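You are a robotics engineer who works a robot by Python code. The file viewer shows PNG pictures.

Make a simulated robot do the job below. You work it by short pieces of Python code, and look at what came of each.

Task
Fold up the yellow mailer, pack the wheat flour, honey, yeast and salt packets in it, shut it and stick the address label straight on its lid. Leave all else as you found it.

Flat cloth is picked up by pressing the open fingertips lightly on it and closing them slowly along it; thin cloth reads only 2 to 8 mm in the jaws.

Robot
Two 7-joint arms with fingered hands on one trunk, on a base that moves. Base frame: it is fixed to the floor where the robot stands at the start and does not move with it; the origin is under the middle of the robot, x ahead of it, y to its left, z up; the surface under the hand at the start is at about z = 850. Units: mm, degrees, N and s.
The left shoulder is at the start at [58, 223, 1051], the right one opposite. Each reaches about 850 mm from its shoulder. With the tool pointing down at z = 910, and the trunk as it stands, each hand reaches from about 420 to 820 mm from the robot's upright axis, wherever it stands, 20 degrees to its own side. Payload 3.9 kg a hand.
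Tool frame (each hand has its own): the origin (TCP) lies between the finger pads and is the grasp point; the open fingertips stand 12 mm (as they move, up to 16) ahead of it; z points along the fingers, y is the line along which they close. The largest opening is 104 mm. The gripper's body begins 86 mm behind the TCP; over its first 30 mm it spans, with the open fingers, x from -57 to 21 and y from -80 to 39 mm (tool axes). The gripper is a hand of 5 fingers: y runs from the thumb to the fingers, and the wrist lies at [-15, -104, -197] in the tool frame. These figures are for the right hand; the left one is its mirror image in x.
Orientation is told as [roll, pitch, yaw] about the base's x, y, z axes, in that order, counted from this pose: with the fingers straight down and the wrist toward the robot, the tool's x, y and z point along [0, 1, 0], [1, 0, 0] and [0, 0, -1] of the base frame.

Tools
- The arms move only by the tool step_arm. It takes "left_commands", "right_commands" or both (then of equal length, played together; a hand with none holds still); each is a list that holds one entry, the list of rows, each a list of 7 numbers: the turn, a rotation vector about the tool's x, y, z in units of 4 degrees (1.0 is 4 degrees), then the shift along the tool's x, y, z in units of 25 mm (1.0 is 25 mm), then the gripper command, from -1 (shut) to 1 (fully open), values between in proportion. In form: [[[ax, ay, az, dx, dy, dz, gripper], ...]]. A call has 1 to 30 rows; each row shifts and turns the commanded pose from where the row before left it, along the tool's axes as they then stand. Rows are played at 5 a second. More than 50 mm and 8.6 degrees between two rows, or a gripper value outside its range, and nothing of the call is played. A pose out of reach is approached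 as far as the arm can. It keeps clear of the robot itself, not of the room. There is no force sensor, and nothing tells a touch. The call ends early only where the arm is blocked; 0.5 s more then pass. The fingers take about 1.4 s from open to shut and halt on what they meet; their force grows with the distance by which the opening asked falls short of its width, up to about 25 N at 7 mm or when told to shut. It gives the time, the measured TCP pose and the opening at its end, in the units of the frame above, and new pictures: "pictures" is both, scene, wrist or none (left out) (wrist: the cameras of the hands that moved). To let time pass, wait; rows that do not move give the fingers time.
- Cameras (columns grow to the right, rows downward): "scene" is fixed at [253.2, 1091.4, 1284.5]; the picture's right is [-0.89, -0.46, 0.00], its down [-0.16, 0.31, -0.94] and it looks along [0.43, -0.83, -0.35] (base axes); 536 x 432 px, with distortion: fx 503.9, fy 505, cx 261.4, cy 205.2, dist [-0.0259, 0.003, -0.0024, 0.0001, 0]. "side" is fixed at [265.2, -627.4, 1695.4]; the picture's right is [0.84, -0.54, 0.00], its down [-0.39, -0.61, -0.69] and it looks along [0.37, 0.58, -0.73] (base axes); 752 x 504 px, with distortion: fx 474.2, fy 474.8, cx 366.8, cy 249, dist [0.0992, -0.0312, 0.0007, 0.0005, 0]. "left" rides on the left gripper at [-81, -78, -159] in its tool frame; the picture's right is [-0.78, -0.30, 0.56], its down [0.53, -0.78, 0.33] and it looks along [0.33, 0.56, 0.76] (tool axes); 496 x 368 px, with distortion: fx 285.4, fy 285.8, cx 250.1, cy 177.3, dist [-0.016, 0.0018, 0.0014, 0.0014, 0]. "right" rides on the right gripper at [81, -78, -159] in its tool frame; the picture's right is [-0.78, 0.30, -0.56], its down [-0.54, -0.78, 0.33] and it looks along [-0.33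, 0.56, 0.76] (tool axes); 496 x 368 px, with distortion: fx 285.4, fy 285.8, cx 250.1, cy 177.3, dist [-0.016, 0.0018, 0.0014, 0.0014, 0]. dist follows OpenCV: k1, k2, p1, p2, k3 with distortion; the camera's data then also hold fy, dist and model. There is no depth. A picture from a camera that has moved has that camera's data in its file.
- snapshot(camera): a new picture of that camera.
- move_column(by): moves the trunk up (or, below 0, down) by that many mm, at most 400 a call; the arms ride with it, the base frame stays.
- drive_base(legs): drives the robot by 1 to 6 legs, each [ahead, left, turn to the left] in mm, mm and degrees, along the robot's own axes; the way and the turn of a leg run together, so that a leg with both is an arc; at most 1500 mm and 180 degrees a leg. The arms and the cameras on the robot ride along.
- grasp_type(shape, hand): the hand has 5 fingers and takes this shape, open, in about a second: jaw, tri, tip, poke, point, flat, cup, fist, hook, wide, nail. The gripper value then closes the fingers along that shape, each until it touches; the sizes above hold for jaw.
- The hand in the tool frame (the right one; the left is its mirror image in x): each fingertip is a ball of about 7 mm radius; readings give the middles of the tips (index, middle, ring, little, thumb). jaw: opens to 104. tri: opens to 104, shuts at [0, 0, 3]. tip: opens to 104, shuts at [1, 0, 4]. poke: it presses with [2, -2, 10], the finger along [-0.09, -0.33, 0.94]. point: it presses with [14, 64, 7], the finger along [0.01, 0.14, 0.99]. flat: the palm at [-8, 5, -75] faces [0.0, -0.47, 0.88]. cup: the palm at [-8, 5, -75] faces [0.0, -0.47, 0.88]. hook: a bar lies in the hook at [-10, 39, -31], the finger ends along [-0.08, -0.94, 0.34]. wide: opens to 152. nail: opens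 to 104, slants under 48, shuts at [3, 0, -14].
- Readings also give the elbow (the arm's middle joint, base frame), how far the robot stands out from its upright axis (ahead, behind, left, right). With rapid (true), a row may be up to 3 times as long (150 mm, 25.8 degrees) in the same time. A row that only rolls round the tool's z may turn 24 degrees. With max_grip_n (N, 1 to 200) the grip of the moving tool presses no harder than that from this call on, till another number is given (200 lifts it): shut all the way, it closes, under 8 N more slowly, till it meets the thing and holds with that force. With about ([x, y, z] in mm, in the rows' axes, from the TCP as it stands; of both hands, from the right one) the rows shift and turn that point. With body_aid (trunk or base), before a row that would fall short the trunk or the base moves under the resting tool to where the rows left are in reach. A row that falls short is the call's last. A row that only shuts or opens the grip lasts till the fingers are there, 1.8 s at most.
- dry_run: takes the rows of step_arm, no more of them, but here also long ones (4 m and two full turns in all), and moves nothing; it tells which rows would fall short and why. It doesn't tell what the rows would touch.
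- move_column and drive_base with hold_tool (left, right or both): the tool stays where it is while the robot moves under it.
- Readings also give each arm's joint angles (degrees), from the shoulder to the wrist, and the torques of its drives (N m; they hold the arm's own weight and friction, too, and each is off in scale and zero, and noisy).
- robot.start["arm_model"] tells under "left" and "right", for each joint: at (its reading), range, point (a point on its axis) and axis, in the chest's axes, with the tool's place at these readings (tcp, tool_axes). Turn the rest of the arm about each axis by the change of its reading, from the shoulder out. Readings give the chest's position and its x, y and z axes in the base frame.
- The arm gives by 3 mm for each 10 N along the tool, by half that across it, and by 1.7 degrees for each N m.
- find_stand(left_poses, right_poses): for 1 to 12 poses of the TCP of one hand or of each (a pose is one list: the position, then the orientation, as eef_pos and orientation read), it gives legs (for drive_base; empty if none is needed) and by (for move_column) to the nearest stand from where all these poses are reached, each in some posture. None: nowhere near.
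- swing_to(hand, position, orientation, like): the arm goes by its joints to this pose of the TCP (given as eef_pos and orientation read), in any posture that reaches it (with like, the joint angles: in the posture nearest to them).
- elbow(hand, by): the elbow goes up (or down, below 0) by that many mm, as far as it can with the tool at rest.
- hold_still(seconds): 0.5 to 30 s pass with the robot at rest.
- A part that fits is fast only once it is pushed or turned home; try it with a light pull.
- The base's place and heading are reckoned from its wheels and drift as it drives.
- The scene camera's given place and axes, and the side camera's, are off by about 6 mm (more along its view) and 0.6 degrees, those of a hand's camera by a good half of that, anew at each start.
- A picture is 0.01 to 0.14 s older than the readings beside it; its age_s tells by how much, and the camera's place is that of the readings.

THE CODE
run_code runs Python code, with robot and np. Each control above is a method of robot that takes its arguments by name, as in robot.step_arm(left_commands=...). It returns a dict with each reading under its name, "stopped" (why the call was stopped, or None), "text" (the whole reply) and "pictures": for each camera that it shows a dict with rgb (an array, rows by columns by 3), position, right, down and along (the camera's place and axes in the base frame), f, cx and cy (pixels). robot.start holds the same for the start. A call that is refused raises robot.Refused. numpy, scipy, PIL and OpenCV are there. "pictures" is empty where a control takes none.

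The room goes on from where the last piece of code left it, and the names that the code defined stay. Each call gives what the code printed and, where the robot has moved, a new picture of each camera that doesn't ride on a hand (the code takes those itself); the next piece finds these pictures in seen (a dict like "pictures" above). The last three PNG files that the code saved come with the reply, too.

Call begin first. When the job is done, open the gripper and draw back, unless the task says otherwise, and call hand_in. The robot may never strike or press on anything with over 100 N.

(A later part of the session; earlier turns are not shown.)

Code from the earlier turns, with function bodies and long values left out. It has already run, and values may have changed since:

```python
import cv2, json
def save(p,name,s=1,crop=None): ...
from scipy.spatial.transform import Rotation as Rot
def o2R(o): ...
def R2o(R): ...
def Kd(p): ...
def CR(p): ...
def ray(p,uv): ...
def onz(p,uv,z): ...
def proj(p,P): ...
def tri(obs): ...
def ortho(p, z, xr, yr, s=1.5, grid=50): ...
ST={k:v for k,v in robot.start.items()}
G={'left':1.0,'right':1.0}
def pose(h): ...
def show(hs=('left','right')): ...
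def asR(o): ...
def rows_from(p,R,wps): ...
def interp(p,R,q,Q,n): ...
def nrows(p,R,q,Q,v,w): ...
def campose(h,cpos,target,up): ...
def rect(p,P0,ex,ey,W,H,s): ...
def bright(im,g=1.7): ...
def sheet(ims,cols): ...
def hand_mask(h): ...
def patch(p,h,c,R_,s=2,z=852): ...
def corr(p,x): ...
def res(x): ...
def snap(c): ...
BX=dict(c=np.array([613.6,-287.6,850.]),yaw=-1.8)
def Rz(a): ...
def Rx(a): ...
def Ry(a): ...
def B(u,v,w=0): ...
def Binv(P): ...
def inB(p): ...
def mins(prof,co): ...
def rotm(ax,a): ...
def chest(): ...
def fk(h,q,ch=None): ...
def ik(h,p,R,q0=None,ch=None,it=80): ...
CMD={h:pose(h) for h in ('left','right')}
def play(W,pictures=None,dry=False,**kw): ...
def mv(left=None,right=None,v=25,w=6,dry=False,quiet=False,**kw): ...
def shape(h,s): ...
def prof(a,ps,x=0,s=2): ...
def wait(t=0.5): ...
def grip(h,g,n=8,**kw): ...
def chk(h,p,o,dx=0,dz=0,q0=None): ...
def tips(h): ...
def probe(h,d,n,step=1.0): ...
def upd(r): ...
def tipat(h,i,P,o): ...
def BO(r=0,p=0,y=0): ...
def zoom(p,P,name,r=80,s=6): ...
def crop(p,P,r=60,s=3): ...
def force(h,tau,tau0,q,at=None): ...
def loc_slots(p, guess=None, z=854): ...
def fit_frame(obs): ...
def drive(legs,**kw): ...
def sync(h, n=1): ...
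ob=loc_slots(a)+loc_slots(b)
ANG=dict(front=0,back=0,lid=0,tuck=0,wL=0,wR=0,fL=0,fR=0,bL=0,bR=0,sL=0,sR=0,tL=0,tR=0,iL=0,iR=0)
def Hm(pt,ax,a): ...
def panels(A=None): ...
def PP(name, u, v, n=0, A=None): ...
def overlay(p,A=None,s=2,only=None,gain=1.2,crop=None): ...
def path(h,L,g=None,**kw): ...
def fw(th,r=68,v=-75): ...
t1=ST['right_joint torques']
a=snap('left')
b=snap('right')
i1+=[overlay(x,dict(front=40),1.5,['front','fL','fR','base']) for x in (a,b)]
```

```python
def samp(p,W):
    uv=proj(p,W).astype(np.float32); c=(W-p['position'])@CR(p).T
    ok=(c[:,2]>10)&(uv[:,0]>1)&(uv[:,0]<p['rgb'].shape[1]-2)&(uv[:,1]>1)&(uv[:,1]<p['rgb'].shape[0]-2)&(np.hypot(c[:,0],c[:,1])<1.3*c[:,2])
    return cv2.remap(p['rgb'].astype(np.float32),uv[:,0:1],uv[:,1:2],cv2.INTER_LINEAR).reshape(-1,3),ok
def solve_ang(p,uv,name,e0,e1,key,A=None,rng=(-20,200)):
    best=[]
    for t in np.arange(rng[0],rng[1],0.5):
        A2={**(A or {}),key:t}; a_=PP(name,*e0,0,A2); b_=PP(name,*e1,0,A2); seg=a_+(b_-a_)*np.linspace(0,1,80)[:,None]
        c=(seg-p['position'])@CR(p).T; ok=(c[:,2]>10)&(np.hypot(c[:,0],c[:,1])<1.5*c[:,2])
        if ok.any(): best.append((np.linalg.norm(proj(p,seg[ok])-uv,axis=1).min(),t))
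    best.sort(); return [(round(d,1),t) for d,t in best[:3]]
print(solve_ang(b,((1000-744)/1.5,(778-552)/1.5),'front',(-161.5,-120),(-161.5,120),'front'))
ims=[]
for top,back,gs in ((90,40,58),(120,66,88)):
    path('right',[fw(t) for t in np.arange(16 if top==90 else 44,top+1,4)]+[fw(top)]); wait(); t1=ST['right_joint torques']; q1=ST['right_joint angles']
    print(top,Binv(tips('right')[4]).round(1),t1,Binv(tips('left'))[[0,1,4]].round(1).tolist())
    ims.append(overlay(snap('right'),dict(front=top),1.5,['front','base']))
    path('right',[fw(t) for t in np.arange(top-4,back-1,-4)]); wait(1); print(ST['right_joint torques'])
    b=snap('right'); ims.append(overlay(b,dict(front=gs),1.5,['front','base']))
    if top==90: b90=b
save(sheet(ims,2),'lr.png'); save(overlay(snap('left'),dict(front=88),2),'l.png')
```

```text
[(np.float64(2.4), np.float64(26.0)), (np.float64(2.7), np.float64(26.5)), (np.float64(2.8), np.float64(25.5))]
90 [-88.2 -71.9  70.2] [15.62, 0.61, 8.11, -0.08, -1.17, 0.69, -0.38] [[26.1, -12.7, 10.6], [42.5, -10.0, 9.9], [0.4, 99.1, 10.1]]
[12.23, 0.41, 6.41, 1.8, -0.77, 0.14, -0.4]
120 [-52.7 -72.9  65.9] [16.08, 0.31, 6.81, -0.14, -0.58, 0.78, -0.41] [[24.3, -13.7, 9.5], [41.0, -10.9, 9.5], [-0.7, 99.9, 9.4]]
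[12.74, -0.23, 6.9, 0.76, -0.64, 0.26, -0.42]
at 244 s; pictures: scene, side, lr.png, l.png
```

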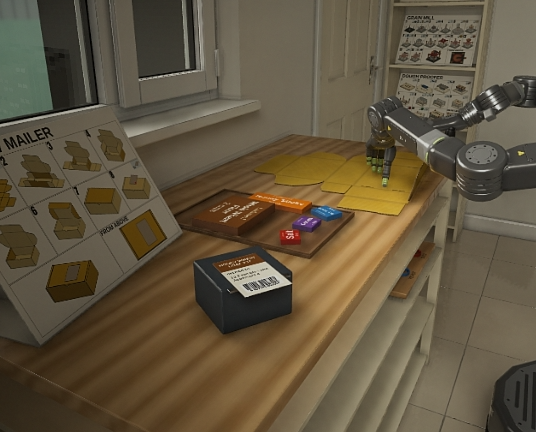

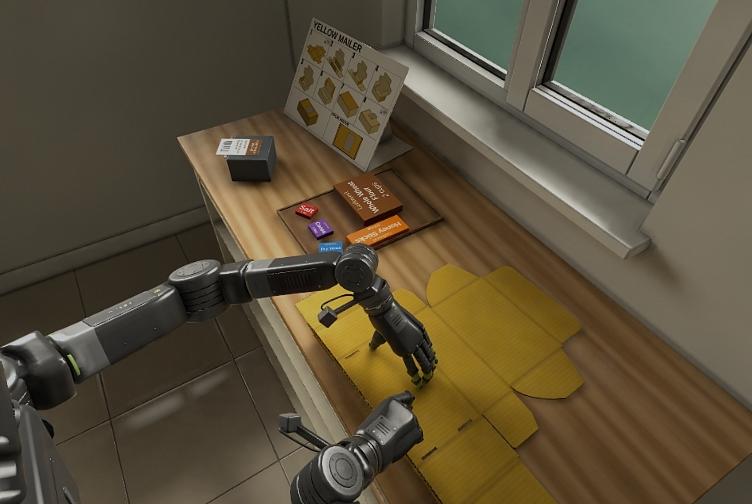

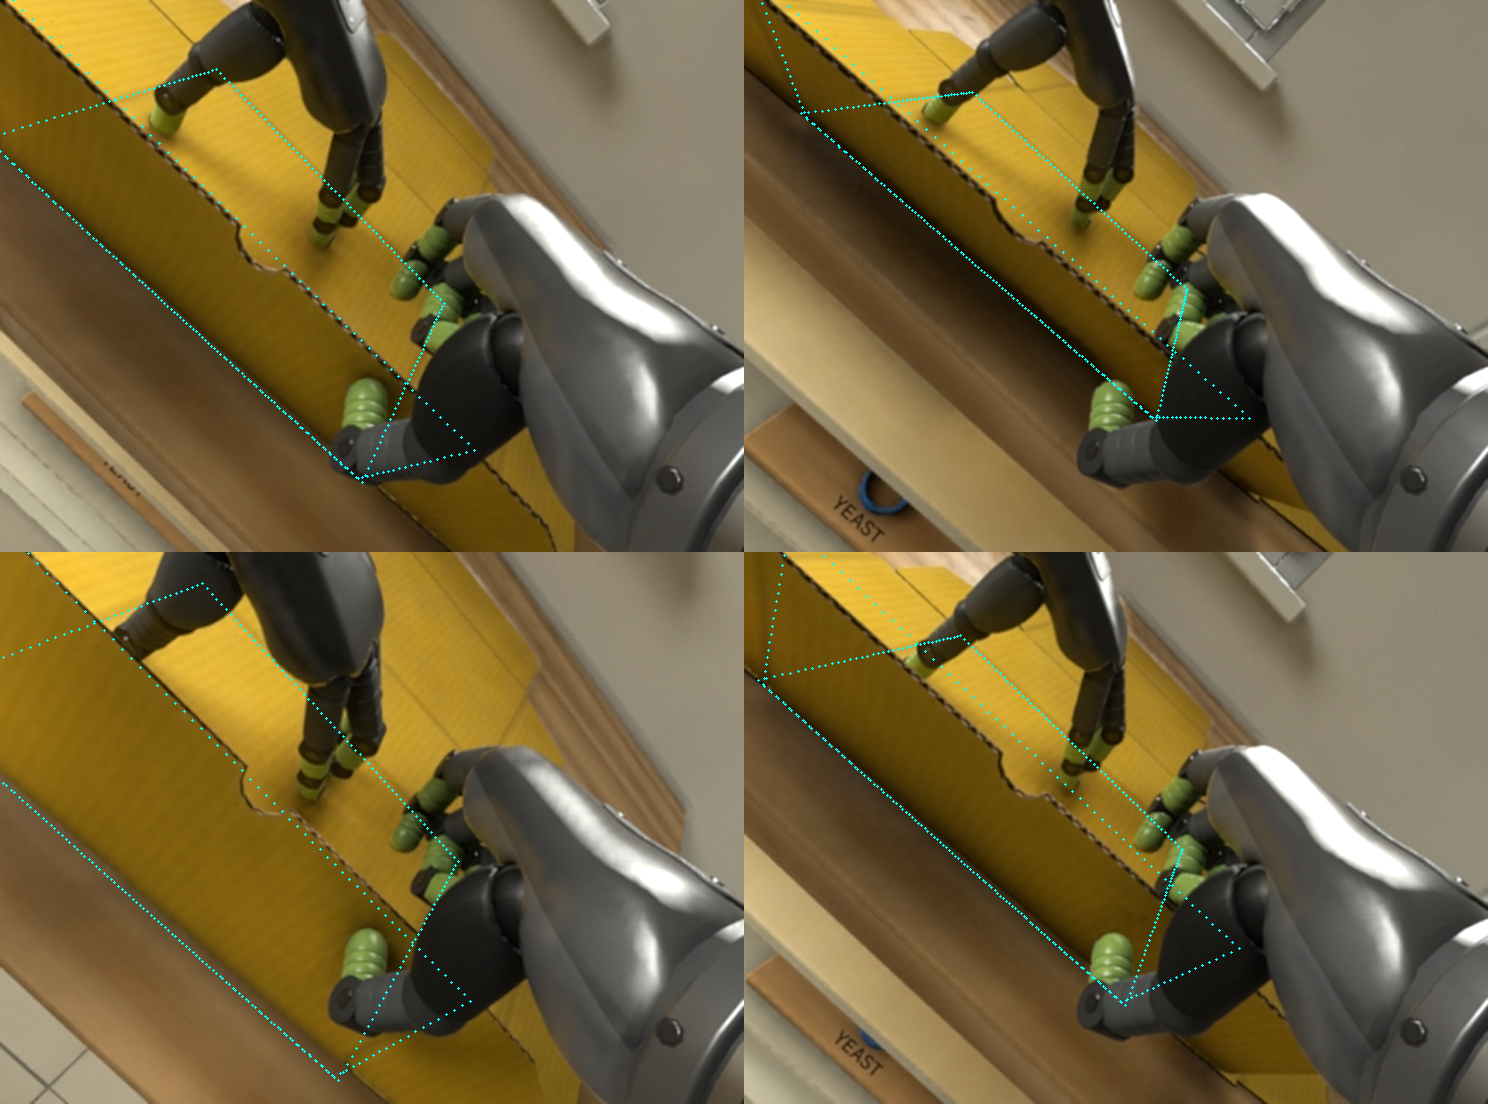

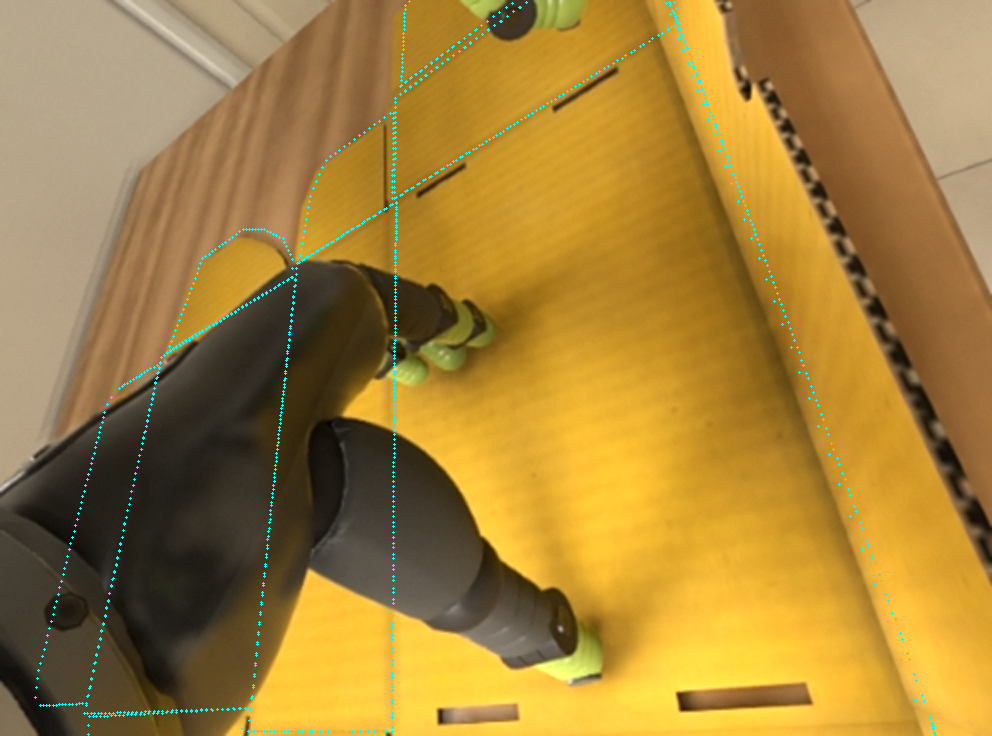

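```python
a=snap('left'); ob=loc_slots(a); print(ob); fit_frame(ob)
print('90->',solve_ang(b90,((900-744)/1.5,117/1.5),'front',(-161.5,-120),(-161.5,120),'front'))
print('120->',solve_ang(a,(900/2,357/2),'front',(-161.5,-120),(-161.5,120),'front'),solve_ang(b,((900-744)/1.5,(667-552)/1.5),'front',(-161.5,-120),(-161.5,120),'front'))
mv(left=(CMD['left'][0]+[0,0,-2],),v=2)
path('right',[fw(t) for t in np.arange(70,134.1,4)]); wait(1); print(Binv(tips('right')[4]).round(1),ST['right_joint torques'])
i1=[overlay(snap(h),dict(front=134),1.5,['front','base']) for h in ('left','right')]
path('right',[fw(t) for t in np.arange(130,69,-4)]); wait(1)
a=snap('left');b=snap('right'); ob=loc_slots(a); fit_frame(ob)
i1+=[overlay(x,dict(front=88),1.5,['front','base']) for x in (a,b)]
save(sheet(i1,2),'lr.png')
```

```text
[((-41.5, -115.7), (np.float64(525.7830748752025), np.float64(-419.01397327970454)), 0.91), ((-41.5, 115.7), (np.float64(514.9428140301832), np.float64(-189.01284366084167)), 0.87), ((41.5, -115.7), (np.float64(608.4262343034607), np.float64(-415.03871405986905)), 0.89)]
fit [ 561.7 -301.8] 2.72 res [[0.0, 0.4], [0.2, -0.8], [-0.2, 0.4]]
90-> [(np.float64(2.1), np.float64(55.0)), (np.float64(2.5), np.float64(55.5)), (np.float64(2.5), np.float64(54.5))]
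120-> [(np.float64(1.6), np.float64(78.0)), (np.float64(2.8), np.float64(78.5)), (np.float64(3.9), np.float64(77.5))] [(np.float64(1.2), np.float64(182.0)), (np.float64(1.3), np.float64(181.5)), (np.float64(1.4), np.float64(182.5))]
  err left [-0.7 -2.2  6.8] [-1.  -0.7 -0.2]
[-38.1 -76.2  56.2] [15.93, 0.52, 6.8, -0.25, -0.76, 0.92, -0.38]
fit [ 560.9 -301.7] 2.65 res [[0.1, 0.5], [0.1, -0.8], [-0.2, 0.3]]
at 254 s; pictures: scene, side, lr.png
```

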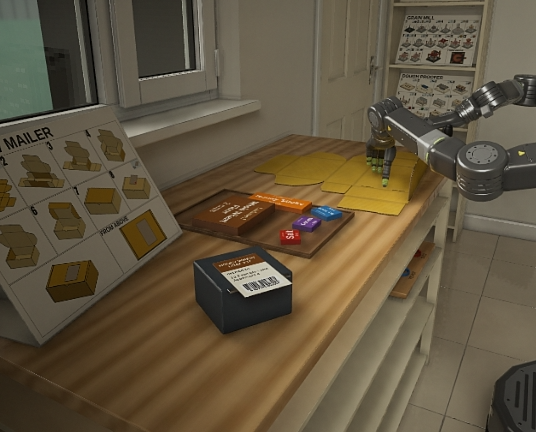

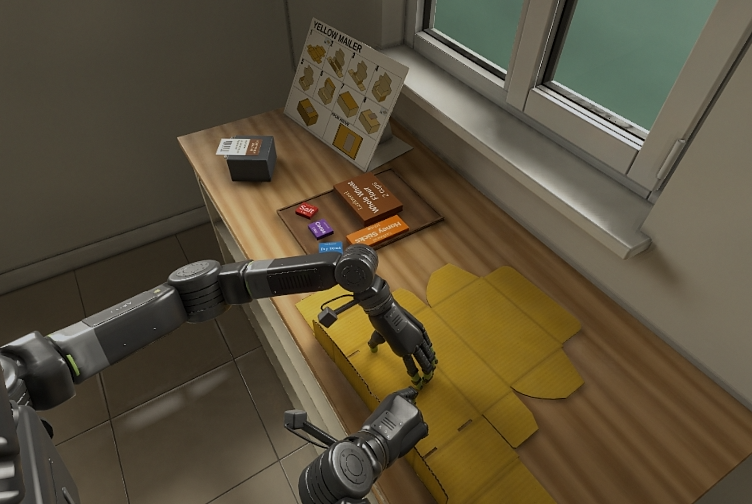

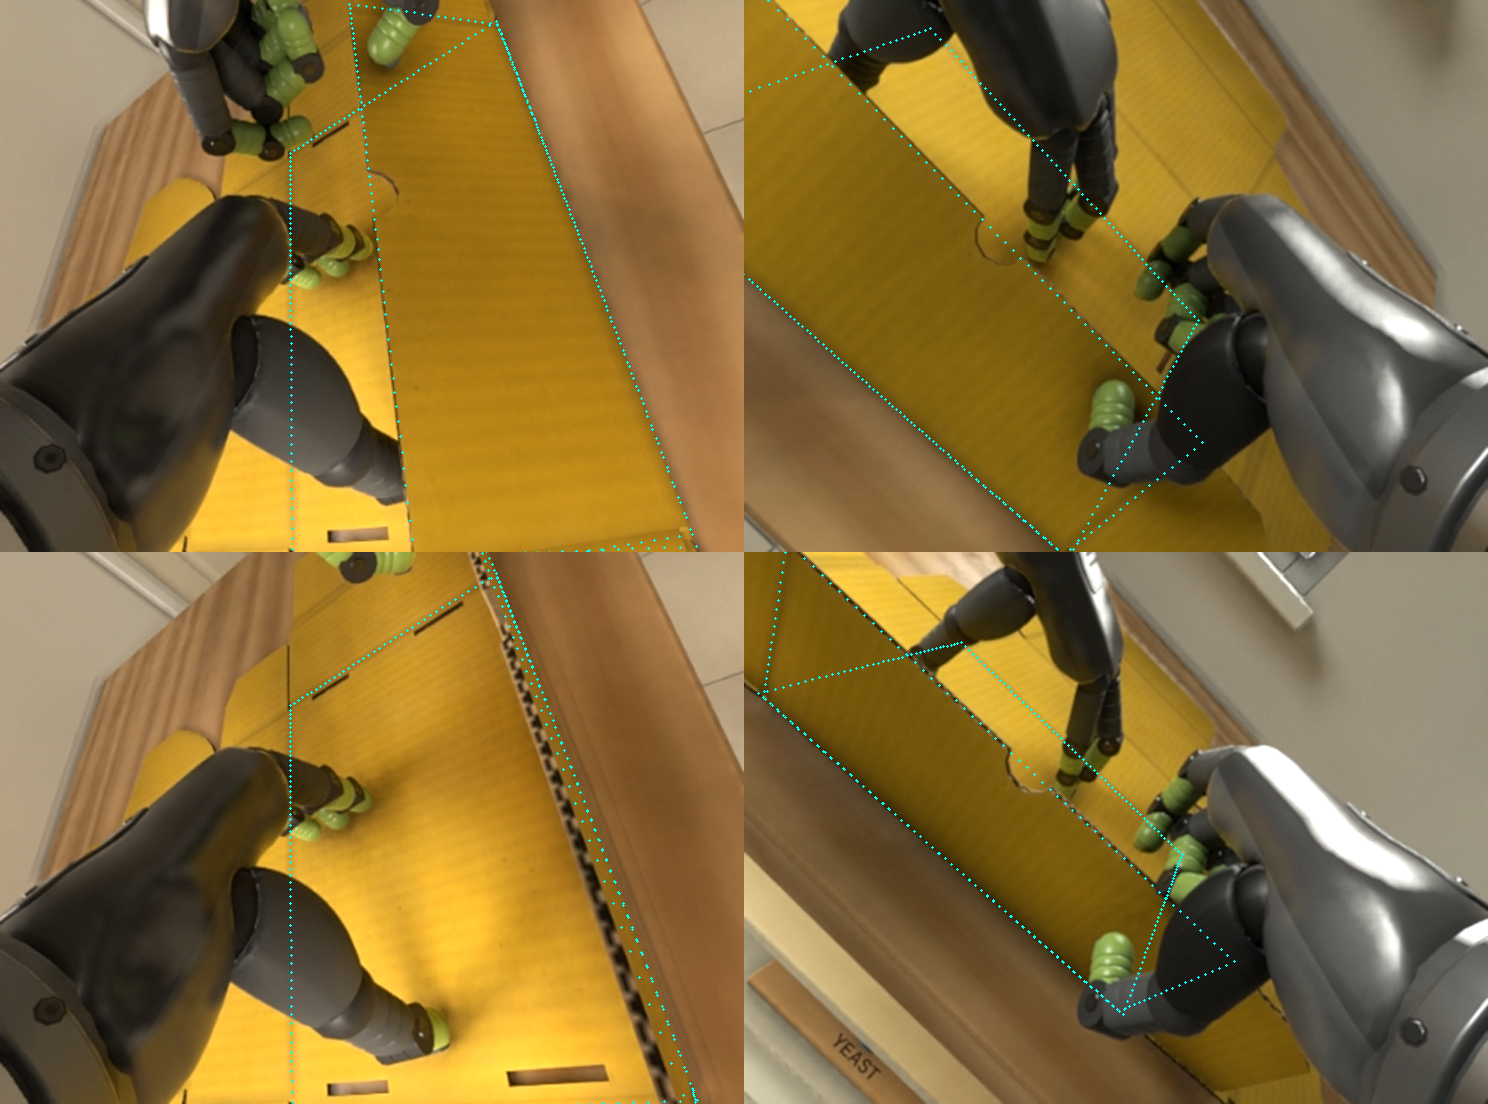

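```python
ANG['front']=91
mv(right=(CMD['right'][0]+[-5,0,70],),v=12,quiet=True); mv(left=(CMD['left'][0]+[0,0,20],),v=8,quiet=True)
mv(left=([540,-150,1040],[-10,0,-25]),right=([520,-520,1040],[10,0,25]))
def chain(pts,r0,r1,step=7):
    pts=np.array(pts,float); out=[]
    L=np.r_[0,np.cumsum(np.linalg.norm(np.diff(pts,axis=0),axis=1))]
    for s in np.linspace(0,L[-1],int(L[-1]/step)+2): out.append([np.interp(s,L,pts[:,k]) for k in range(3)]+[r0+(r1-r0)*s/L[-1]])
    return out
KN=[(8,30,-78),(-10,30,-76),(-27,26,-79),(-44,18,-84)]; TB=(8,-25,-92)
CURL=[None,[(-9,27,-31),(-9,2,-32),(-9,-4,-47)],[(-26,20,-36),(-25,-3,-40),(-25,-7,-56)],[(-42,12,-48),(-39,-4,-49),(-37,-9,-62)]]
JO=[[(7,52,-36),(6,58,-14),(6,59,3)],[(-10,56,-38),(-11,59,-14),(-11,59,4)],[(-27,50,-38),(-28,57,-17),(-28,60,0)],[(-43,42,-50),(-43,51,-33),(-43,57,-19)],[(3,-42,-50),(1,-55,-18),(0,-60,2)]]
JS=[[(7,26,-33),(6,15,-9),(6,7,4)],[(-10,29,-31),(-11,17,-9),(-11,7,4)],[(-27,26,-34),(-27,16,-13),(-27,8,0)],[(-43,20,-44),(-42,15,-25),(-42,10,-12)],[(3,-28,-48),(1,-12,-17),(0,-8,3)]]
def fingers(s,g):
    t=(g+1)/2; J=np.array(JS)*(1-t)+np.array(JO)*t
    if s=='jaw': return list(J)
    if s=='tip': return [np.array([(3,20,-33),(1,11,-11),(1,7,4)])*(1-t)+np.array([(3,50,-38),(1,56,-16),(0,59,3)])*t]+CURL[1:]+[J[4]]
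    if s=='nail':
        t=min(1,t/0.4); return [np.array([(4,40,-34),(4,22,-15),(4,7,-14)])*(1-t)+np.array([(3,58,-41),(2,44,-18),(1,28,-14)])*t]+CURL[1:]+[np.array([(3,-46,-52),(3,-28,-20),(3,-7,-15)])*(1-t)+np.array([(3,-48,-54),(1,-51,-19),(1,-29,-15)])*t]
    if s=='poke': return [[(4,14,-34),(2,7,-12),(2,0,3)]]+CURL[1:]+[[(8,-44,-52),(10,-20,-25),(6,-3,-41)]]
    if s=='point': return [[(12,53,-40),(13,61,-17),(14,63,-1)]]+CURL[1:]+[[(18,-22,-50),(20,11,-28),(18,31,-28)]]
    if s=='flat': return [[(10,68,-52),(11,84,-36),(12,96,-24)],[(-11,72,-50),(-11,92,-33),(-12,106,-19)],[(-29,66,-53),(-31,84,-37),(-32,98,-24)],[(-50,50,-60),(-53,64,-46),(-56,75,-35)],[(30,5,-75),(38,38,-57),(42,56,-47)]]
def spheres(h,s,g=1):
    S=[];N=[]
    for i,f in enumerate(fingers(s,g)):
        c=chain([KN[i] if i<4 else TB]+[tuple(x) for x in f],10 if i<4 else 13,7.2); S+=c; N+=[['index','middle','ring','little','thumb'][i]]*len(c)
    for k in KN: c=chain([k,(-15+(k[0]+15)*0.6,-45,-115)],12,20,10); S+=c; N+=['palm']*len(c)
    c=chain([(-15,-52,-128),(-15,-85,-172)],30,34,15)+[[-15,-104,-197,52]]; S+=c; N+=['wrist']*len(c)
    c=chain([(10,-70,-150),(75,-82,-165)],9,9,12)+[[83,-82,-165,22]]; S+=c; N+=['cam']*len(c)
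    S=np.array(S,float)
    if h=='left': S[:,0]*=-1
    return S,np.array(N)
def polydist(P2,poly):
    poly=np.array(poly,float); a=poly; b=np.roll(poly,-1,0); d=b-a
    t=np.clip(((P2[:,None]-a)*d).sum(2)/(d*d).sum(1),0,1); dist=np.linalg.norm(P2[:,None]-a-t[:,:,None]*d,axis=2).min(1)
    cr=d[None,:,0]*(P2[:,None,1]-a[:,1])-d[None,:,1]*(P2[:,None,0]-a[:,0]); ins=(cr>=0).all(1)|(cr<=0).all(1)
    return np.where(ins,0,dist)
def wsph(h,s,g,p,R):
    S,N=spheres(h,s,g); return np.c_[p+S[:,:3]@R.T,S[:,3]],N
def clear(h,s,g,p,R,A=None,lim=10,other=None):
    S,N=wsph(h,s,g,p,R); Pb=Binv(S[:,:3]); out=[]
    for k,(T,poly) in panels(A).items():
        L=(Pb-T[:3,3])@T[:3,:3]; d=np.hypot(polydist(L[:,:2],poly),L[:,2]-1.3)-1.5-S[:,3]
        for n in set(N[d<lim]): out.append((round(float(d[N==n].min()),1),k,str(n)))
    d=Pb[:,2]-S[:,3]; d[S[:,0]<410]=99
    for n in set(N[d<lim]): out.append((round(float(d[N==n].min()),1),'table',str(n)))
    if other is not None:
        S2,N2=wsph(*other); D=np.linalg.norm(S[:,None,:3]-S2[None,:,:3],axis=2)-S[:,None,3]-S2[None,:,3]; i,j=np.unravel_index(D.argmin(),D.shape)
        if D[i,j]<30: out.append((round(float(D[i,j]),1),'other '+N2[j],str(N[i])))
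    return sorted(out)
def drawh(im,p,h,s=1):
    S,N=wsph(h,ST[h+'_shape'],G[h],*pose(h)); uv=proj(p,S[:,:3]); d=(S[:,:3]-p['position'])@p['along']
    for (u,v),r,dd in zip(uv,S[:,3],d):
        if dd>30 and abs(u)<3000 and abs(v)<3000: cv2.circle(im,(int(u*s),int(v*s)),int(r*p['f']/dd*s),(255,0,255),1)
    return im
wait(); a=snap('left');b=snap('right'); ob=loc_slots(a)+loc_slots(b); fit_frame(ob)
c=snap('side'); im=overlay(c,s=2); drawh(im,c,'left',2); drawh(im,c,'right',2); save(im,'s.png',1,(200,300,1300,1008))
save(sheet([overlay(x,s=1.5) for x in (a,b)],2),'lr.png')
```

```text
err left [-1.6  0.5 -0.2] [ 0.  -0.  -0.1]
  err right [ 1.1  0.6 -1.2] [0.3 0.4 0.2]
fit [ 562.1 -302.3] 2.36 res [[-0.4, 1.0], [-1.6, 1.0], [-0.4, 1.1], [-1.6, 1.7], [0.3, -2.0], [4.4, -1.0], [0.2, -1.6], [-0.9, -0.3]]
at 262 s; pictures: scene, side, s.png, lr.png
```

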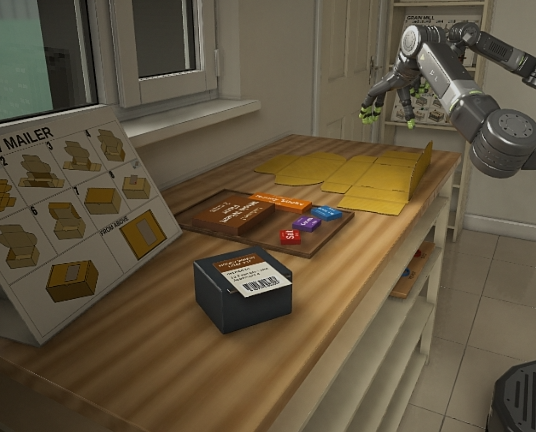

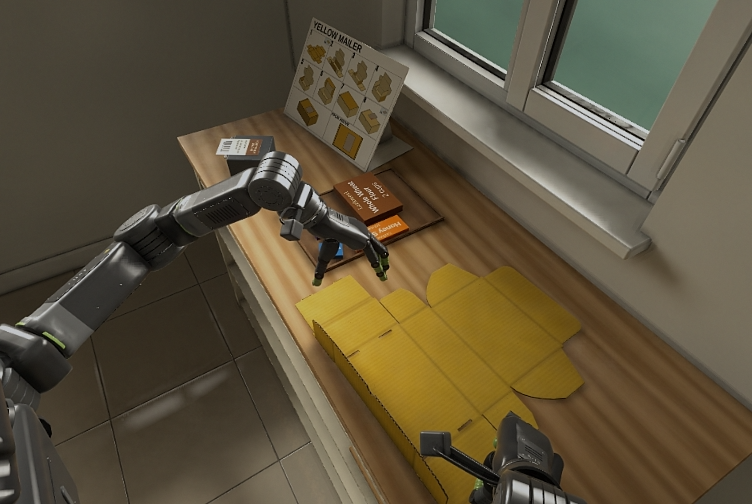

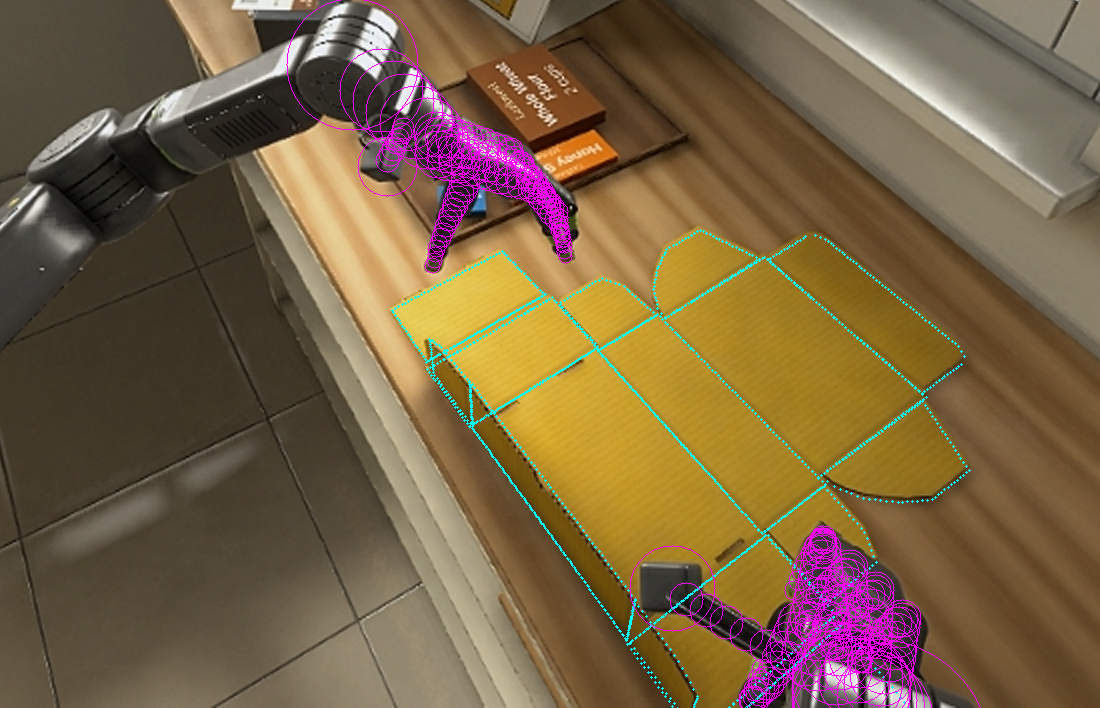

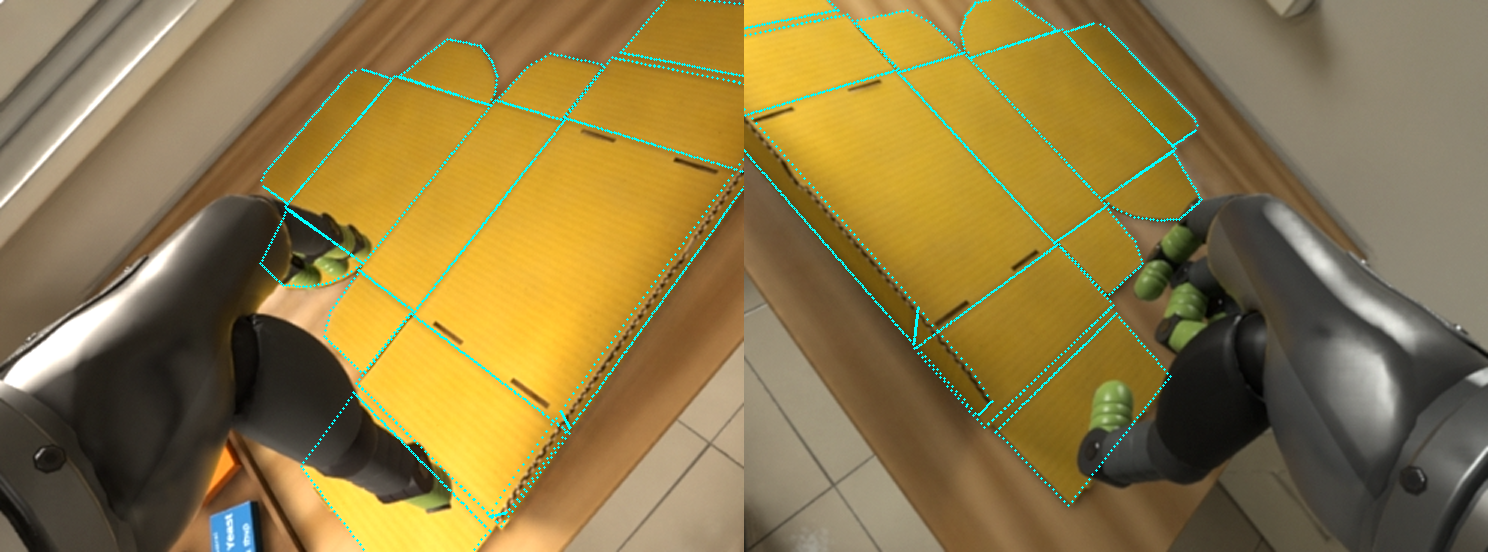

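```python
ANG['front']=87
def column(by,**kw):
    old={h:pose(h) for h in CMD}
    r=upd(robot.move_column(by=by,**kw)); first=r['text'].split('time:')[0].strip()
    if r['stopped'] or first: print('NOTE',r['stopped'],first)
    wait(0.5)
    for h in CMD:
        print(h,'moved',(pose(h)[0]-old[h][0]).round(1))
        if kw.get('hold_tool') in (h,'both'): continue
        CMD[h]=pose(h)
    print(ST['chest position'],ST['chest axes'][0],ST['trunk travel left (down, up)'],ST['stands out'])
ch_hi=chest()
column(-80,hold_tool='both'); ch_lo=chest()
def flatR(h,f,n):
    f=np.array(f,float); f/=np.linalg.norm(f); n=np.array(n,float); n-=f*(n@f); n/=np.linalg.norm(n)
    y=0.883*f-0.469*n; z=0.469*f+0.883*n; y/=np.linalg.norm(y); z/=np.linalg.norm(z); return Rz(BX['yaw'])@np.array([np.cross(y,z),y,z]).T
def at(P,R,loc): return (np.array(P,float)-R@np.array(loc,float),R)
def chk2(h,t,base,ch,q0=None):
    bx,by,_=ST['robot x, y, heading']; Rb=Rz(base[2] if len(base)>2 else 0)
    c=(Rb@(ch[0]-[bx,by,0])+[base[0],base[1],0],Rb@ch[1])
    q,e,ea,m,pts=ik(h,t[0],t[1],q0=q0 if q0 is not None else [90,40,-60,70,85,-70,0],ch=c)
    return f"{h[0]} {np.round(t[0])} e{e:.0f}/{ea:.0f} m{m:.0f} q{q.round()} elb{pts[3].round()} wr{pts[5].round()}"
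def rflat(th,r=165,v=-100,yaw=70,sl=10,rho=None):
    rho=min(th,60) if rho is None else rho
    Rr=Ry(-rho); f=Rr@np.array([np.cos(np.radians(yaw)),np.sin(np.radians(yaw)),-np.tan(np.radians(sl))]); R=flatR('right',f,Rr@[0,0,-1])
    return at(PP('lid',79+r,v,-10,dict(back=th)),R,(-12,106,-19))
for base in [(60,-380),(110,-380)]:
  for nm,ch in (('hi',ch_hi),('lo',ch_lo)):
    print(base,nm)
    for th in (7,35,70): print(chk2('right',rflat(th),base,ch))
    print(chk2('right',rflat(7,v=-200),base,ch))
    print(chk2('left',(B(-79,-70,62),BO(0,-5,-0)),base,ch)); print(chk2('left',(B(-60,-70,140),BO(-10,5,0)),base,ch)); print(chk2('left',(B(10,45,6),BO(0,0,-75)),base,ch))
```

```text
left moved [ 0.6 -0.1 -0.1]
right moved [-0.6 -1.1 -0.2]
[0.3, -291.3, 970.4] [0.9535, -0.0025, -0.3012] [-99.0, 292.0] [680.0, 446.0, 470.0, 531.0]
(60, -380) hi
r [ 776. -479.  807.] e0/0 m30 q[ 77.  12. -35.  32.  89. -69. -78.] elb[ 421. -659.  952.] wr[ 723. -637.  957.]
r [ 783. -478.  873.] e0/0 m44 q[ 65.  21. -31.  63.  88. -54. -84.] elb[ 382. -708.  897.] wr[ 667. -639.  977.]
r [ 737. -480.  941.] e0/0 m51 q[ 54.  28. -27.  88.  89. -40. -94.] elb[ 333. -748.  858.] wr[ 588. -642.  984.]
r [ 780. -579.  807.] e3/0 m2 q[ 88.  13. -25.   4.  85. -77. -98.] elb[ 434. -668. 1012.] wr[ 724. -736.  957.]
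l [ 486. -375.  914.] e0/0 m19 q[ 121.   18. -101.  125.   65.  -89.  111.] elb[ 413.  -75. 1172.] wr[ 364. -366. 1101.]
l [ 505. -375.  992.] e0/0 m29 q[123.  27. -89. 115.  81. -84.  97.] elb[ 393.  -27. 1179.] wr[ 416. -329. 1192.]
l [ 570. -257.  858.] e0/0 m44 q[ 81.  45. -65. 100.  93. -69. -23.] elb[352.  63. 988.] wr[ 553. -153. 1055.]
(60, -380) lo
r [ 776. -479.  807.] e0/0 m45 q[ 87.  23. -42.  59.  93. -70. -56.] elb[ 447. -719.  864.] wr[ 723. -637.  957.]
r [ 783. -478.  873.] e0/0 m52 q[ 80.  29. -36.  79.  88. -55. -65.] elb[ 422. -751.  838.] wr[ 667. -639.  977.]
r [ 737. -480.  941.] e0/0 m44 q[ 76.  42. -40. 100.  88. -33. -70.] elb[ 380. -810.  841.] wr[ 588. -642.  984.]
r [ 780. -579.  807.] e0/0 m37 q[ 88.  29. -37.  50.  97. -78. -67.] elb[ 436. -751.  876.] wr[ 727. -737.  957.]
l [ 486. -375.  914.] e0/0 m19 q[142.  19. -90. 125.  83. -94. 108.] elb[ 419.  -70. 1138.] wr[ 364. -366. 1101.]
l [ 505. -375.  992.] e0/0 m23 q[141.  26. -80. 111.  95. -92.  95.] elb[ 410.  -33. 1130.] wr[ 416. -329. 1192.]
l [ 570. -257.  858.] e0/0 m37 q[102.  48. -65. 107. 101. -75. -14.] elb[388.  77. 946.] wr[ 553. -153. 1055.]
(110, -380) hi
r [ 776. -479.  807.] e0/0 m46 q[ 68.  23. -39.  59.  91. -65. -63.] elb[ 435. -716.  908.] wr[ 723. -637.  957.]
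r [ 783. -478.  873.] e0/0 m52 q[ 60.  29. -35.  80.  88. -49. -74.] elb[ 401. -751.  883.] wr[ 667. -639.  977.]
r [ 737. -480.  941.] e0/0 m43 q[ 53.  41. -37. 101.  90. -28. -84.] elb[ 354. -806.  882.] wr[ 588. -642.  984.]
r [ 780. -579.  807.] e0/0 m41 q[ 68.  28. -33.  51.  95. -74. -75.] elb[ 427. -746.  920.] wr[ 727. -737.  957.]
l [ 486. -375.  914.] e0/0 m12 q[ 126.   14. -101.  132.   70.  -90.  122.] elb[ 456.  -94. 1199.] wr[ 364. -366. 1101.]
l [ 505. -375.  992.] e0/0 m20 q[127.  27. -89. 124.  85. -85. 105.] elb[ 434.  -27. 1197.] wr[ 416. -329. 1192.]
l [ 570. -257.  858.] e0/0 m32 q[ 79.  51. -65. 112.  91. -67. -16.] elb[378.  86. 990.] wr[ 553. -153. 1055.]
(110, -380) lo
r [ 776. -479.  807.] e0/0 m48 q[ 81.  31. -44.  77.  94. -67. -46.] elb[ 470. -761.  846.] wr[ 723. -637.  957.]
r [ 783. -478.  873.] e0/0 m51 q[ 77.  37. -40.  93.  87. -50. -55.] elb[ 445. -790.  836.] wr[ 667. -639.  976.]
r [ 737. -480.  941.] e0/0 m32 q[ 81.  53. -51. 112.  83. -24. -56.] elb[ 399. -853.  876.] wr[ 588. -642.  984.]
r [ 780. -579.  807.] e0/0 m40 q[ 80.  38. -38.  70. 100. -75. -58.] elb[ 449. -794.  852.] wr[ 727. -737.  957.]
l [ 486. -375.  914.] e0/0 m13 q[146.  16. -87. 131.  89. -95. 117.] elb[ 457.  -83. 1160.] wr[ 364. -366. 1101.]
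l [ 505. -375.  992.] e0/0 m21 q[144.  26. -78. 118.  99. -94. 102.] elb[ 449.  -32. 1143.] wr[ 416. -329. 1192.]
l [ 570. -257.  858.] e0/0 m26 q[102.  53. -64. 118. 102. -74.  -7.] elb[418.  96. 947.] wr[ 553. -153. 1055.]
at 265 s; pictures: scene, side
```

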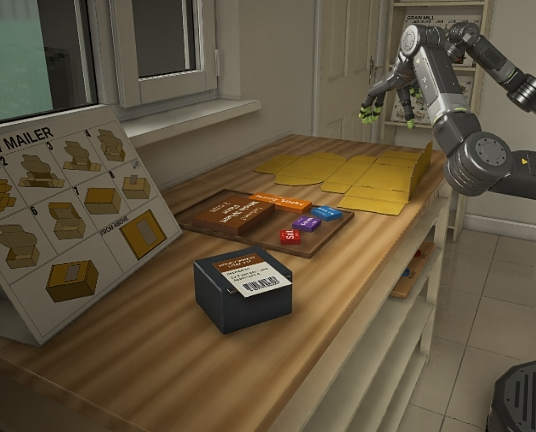

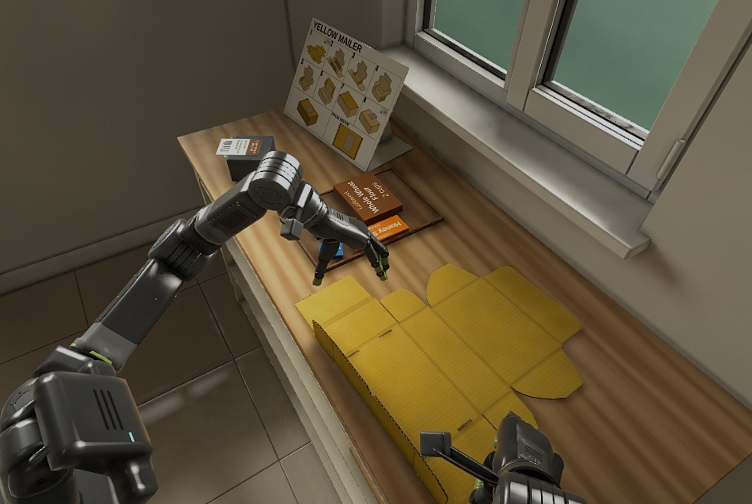

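```python
column(55,hold_tool='both')
mv(left=([500,-130,1060],[-10,0,-20]),right=([500,-500,1060],[10,0,25]))
drive([[135,-70,0]],hold_tool='left')
shape('right','flat')
mv(right=([620,-540,1040],[0,0,35])); wait()
a=snap('left');b=snap('right'); ob=loc_slots(a)+loc_slots(b); print(ob); fit_frame(ob); show()
save(sheet([overlay(x,s=1.5) for x in (a,b)],2),'lr.png')
```

```text
left moved [ 0.7 -0.3  0.6]
right moved [ 1.3  1.1 -1.1]
[-29.7, -291.3, 1034.9] [0.9797, -0.0027, -0.2005] [-154.0, 237.0] [680.0, 430.0, 479.0, 536.0]
  err left [ 0.1 -0.4  0.5] [ 0.1  0.2 -0.2]
  err right [ 1.5 -1.  -0.2] [ 0.1  0.2 -0. ]
right cmd err [ 1.7 -1.6 -0.4]
base [  75.7 -360.6   -0. ]
  err right [ 1.5 -2.3 -1.5] [-0.1  0.4  0.1]
[((-41.5, -115.7), (np.float64(529.8913816798768), np.float64(-419.59995572476384)), 0.72), ((-41.5, 115.7), (np.float64(519.0161414581115), np.float64(-186.73010566104168)), 0.73), ((41.5, -115.7), (np.float64(609.1541196024738), np.float64(-415.8440715196075)), 0.9), ((41.5, 115.7), (np.float64(598.2788793807085), np.float64(-182.9742214558853)), 0.93), ((-41.5, -115.7), (np.float64(529.2247150132101), np.float64(-422.26662239143053)), 0.7), ((41.5, -115.7), (np.float64(606.487452935807), np.float64(-418.5107381862741)), 0.93)]
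fit [ 563.7 -302.5] 2.49 res [[2.7, 0.3], [1.8, 1.9], [-1.0, 0.4], [-1.8, 2.1], [2.0, -2.4], [-3.7, -2.3]]
left [499.7, -129.6, 1059.3] [-10.1, 0.2, -20.2] w 98.6 J [102.5, 62.5, -43.4, 116.7, 97.8, -96.9, 39.8] elb [303.6, 144.9, 1048.1]
right [621.4, -542.2, 1038.4] [0.2, 0.4, 35.1] w 95.9 J [117.7, 48.3, -74.5, 95.6, 94.8, -80.6, 15.6] elb [363.4, -816.9, 1099.0]
t 275.6 stopped None
at 276 s; pictures: scene, side, lr.png
```

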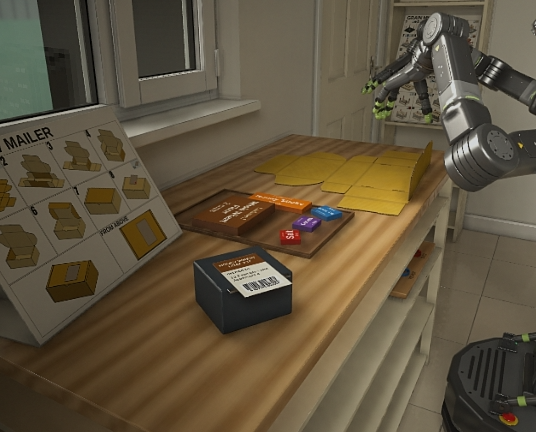

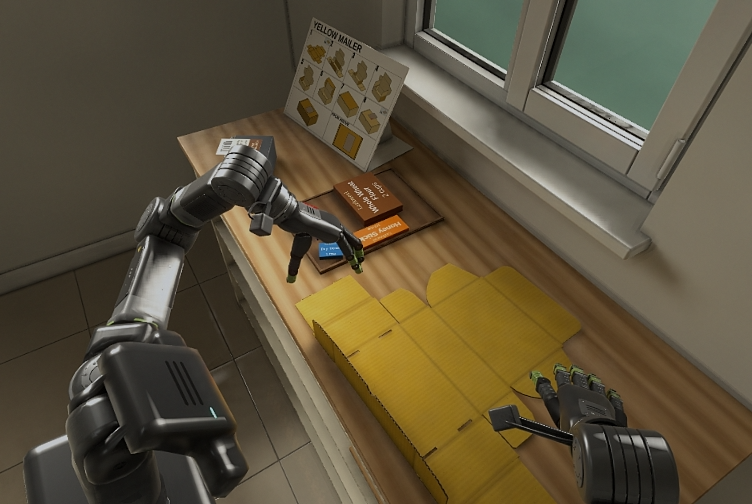

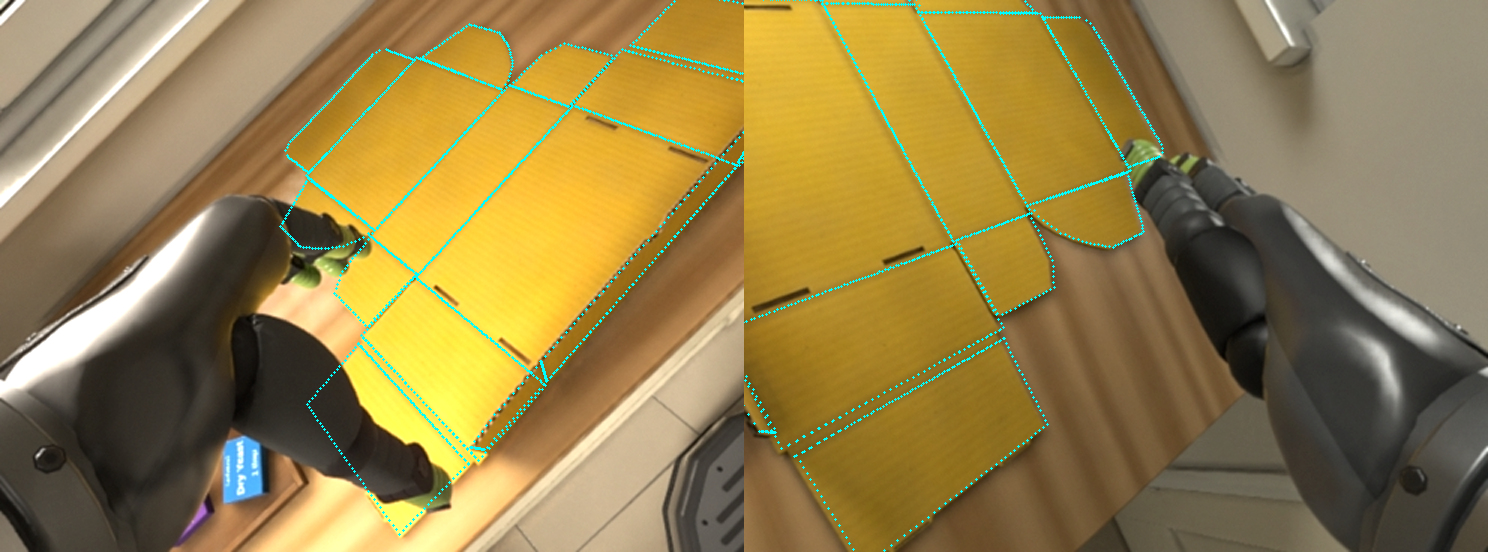

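```python
BX['c'][:2]=[561.7,-302.2]; BX['yaw']=2.4
t=rflat(7,v=-225,yaw=78); print(clear('right','flat',1,*t,lim=30))
mv(right=(t[0]+[0,0,60],t[1])); show(['right'])
P=PP('front',-79-64,-70); print(Binv(P))
mv(left=(P+[0,0,60],BO(0,-3,0),-0.2)); show(['left'])
mv(left=(P,BO(0,-3,0),-0.2),v=10); wait()
print(Binv(tips('left')).round(1)); show(['left'])
save(sheet([overlay(snap(h),s=1.5) for h in ('left','right')],2),'lr.png')
```

```text
[(2.8, 'table', 'index'), (4.3, 'table', 'middle'), (7.5, 'table', 'thumb'), (8.7, 'table', 'ring'), (14.3, 'table', 'little'), (27.2, 'table', 'palm')]
  err right [-9.3  3.8  7.2] [-0.5  1.3 -2.7]
right [784.3, -604.3, 875.9] [-6.0, -18.6, 79.6] w 95.9 J [99.0, 20.5, -60.0, 9.9, 116.5, -88.0, -92.4] elb [453.2, -683.7, 1027.3]
t 278.7 stopped None
[-82.3495012  -70.          65.21229022]
  err left [-2.5 -0.3 -0.5] [ 0.3  0.2 -0.1]
left [479.9, -375.9, 976.2] [0.3, -2.8, 2.3] w 40.8 J [127.1, 15.4, -84.3, 120.9, 79.7, -100.2, 105.9] elb [431.6, -72.3, 1174.6]
t 281.4 stopped None
  err left [-1.1 -0.2 -0.8] [ 0.3  0.2 -0.1]
[[ -55.5  -76.6   61.6]
 [ -54.6  -58.7   61.8]
 [ -54.3  -43.7   66.9]
 [ -54.4  -27.3   79. ]
 [-111.4  -70.5   60. ]]
left [481.3, -375.9, 916.0] [0.3, -2.9, 2.3] w 40.8 J [121.9, 14.6, -90.8, 125.0, 72.0, -97.6, 111.3] elb [445.1, -72.8, 1145.9]
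t 284.0 stopped None
at 284 s; pictures: scene, side, lr.png
```

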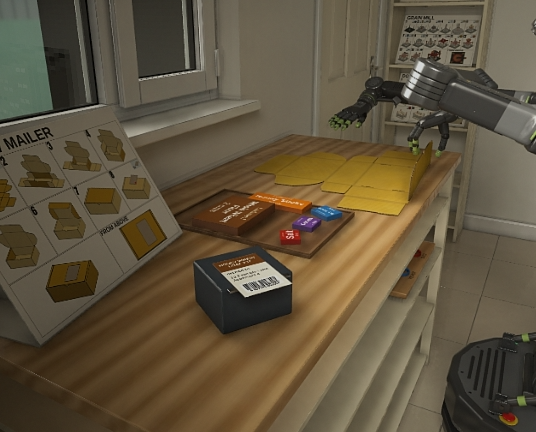

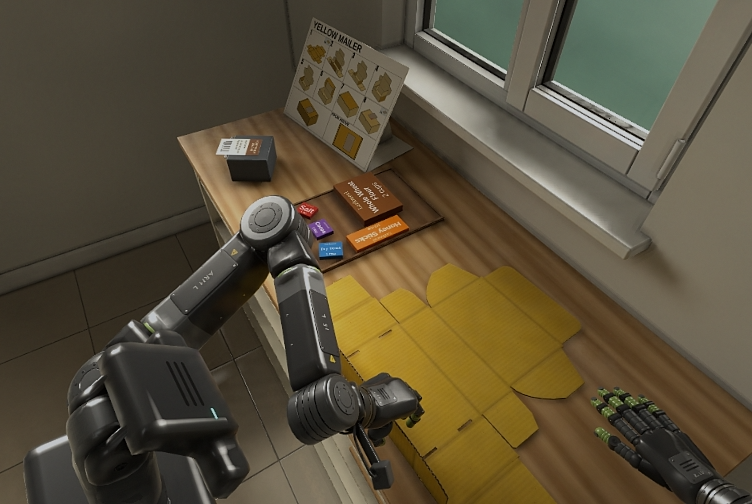

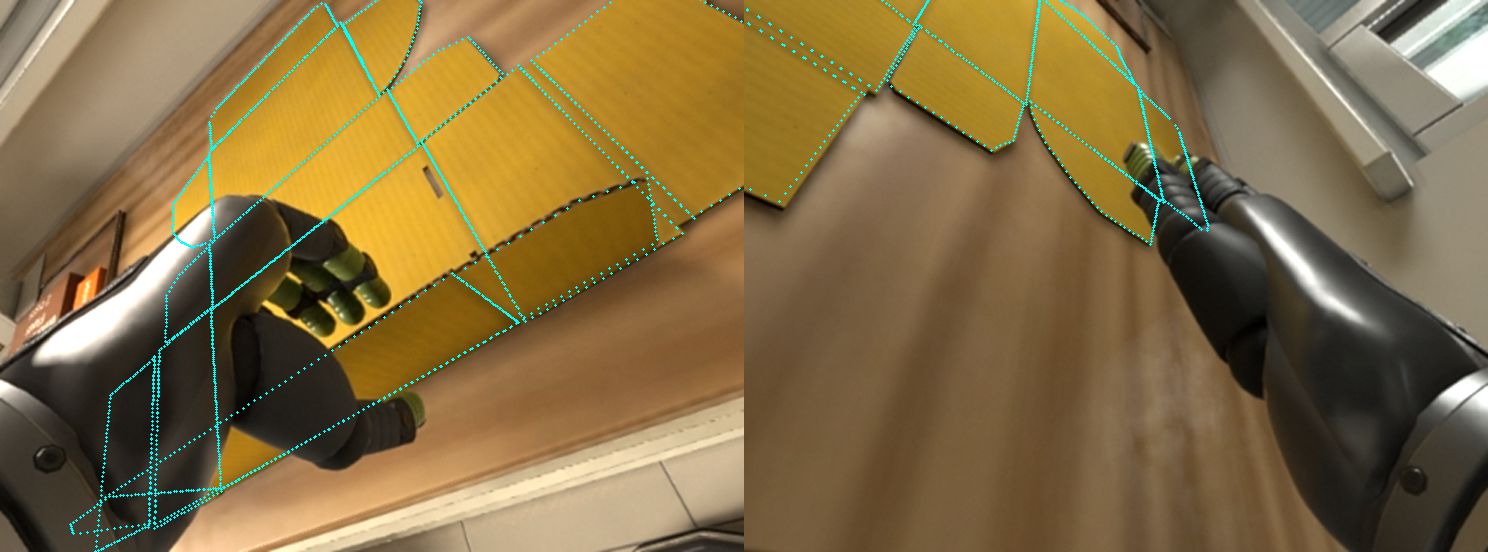

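```python
def cur(h,t): return chk2(h,t,ST['robot x, y, heading'],chest(),ST[h+'_joint angles'])
for yw in (60,66,72): print(cur('right',rflat(7,v=-215,yaw=yw)))
t=rflat(7,v=-215,yaw=66); r=mv(right=(t[0]+[0,0,50],t[1])); show(['right'])
grip('left',-1,10,max_grip_n=18); print(ST['left_width'],ST['left_fingertips'],Binv(tips('left')).round(1))
P0,R0_=CMD['left']
mv(left=(P0+Rz(2.4)@[8,0,45],Rz(2.4)@Rx(-5)@o2R([0,0,0])),v=6,w=2); wait()
print(ST['left_width'])
save(sheet([snap(h) for h in ('left','right')],2),'lr.png',1.5)
```

```text
r [ 766. -585.  806.] e0/0 m48 q[ 69.  32. -33.  58.  93. -67. -64.] elb[ 390. -752.  895.] wr[ 687. -735.  952.]
r [ 775. -590.  807.] e0/0 m41 q[ 75.  28. -33.  45.  95. -74. -74.] elb[ 411. -733.  914.] wr[ 711. -746.  955.]
r [ 784. -595.  808.] e0/0 m24 q[ 83.  22. -32.  26.  93. -82. -87.] elb[ 438. -702.  951.] wr[ 736. -754.  958.]
  err right [-11.5   4.3   8.5] [-1.   1.4 -2.6]
right [763.4, -586.1, 865.0] [-5.8, -19.3, 67.7] w 95.9 J [87.7, 40.0, -62.4, 56.9, 116.0, -63.6, -63.5] elb [399.8, -782.0, 975.6]
t 286.0 stopped None
0.0 [[-6.3, 6.8, 3.6], [10.9, 5.8, 3.7], [27.2, 7.4, -1.1], [42.2, 4.8, -12.7], [-0.9, -6.2, 3.1]] [[-75.6 -78.2  62.1]
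 [-76.6 -61.   62.1]
 [-75.2 -44.7  67. ]
 [-78.3 -29.8  78.5]
 [-88.6 -72.8  62. ]]
  err left [-0.7 -0.4 -0. ] [ 0.2 -0.1 -0.1]
0.0
at 292 s; pictures: scene, side, lr.png
```

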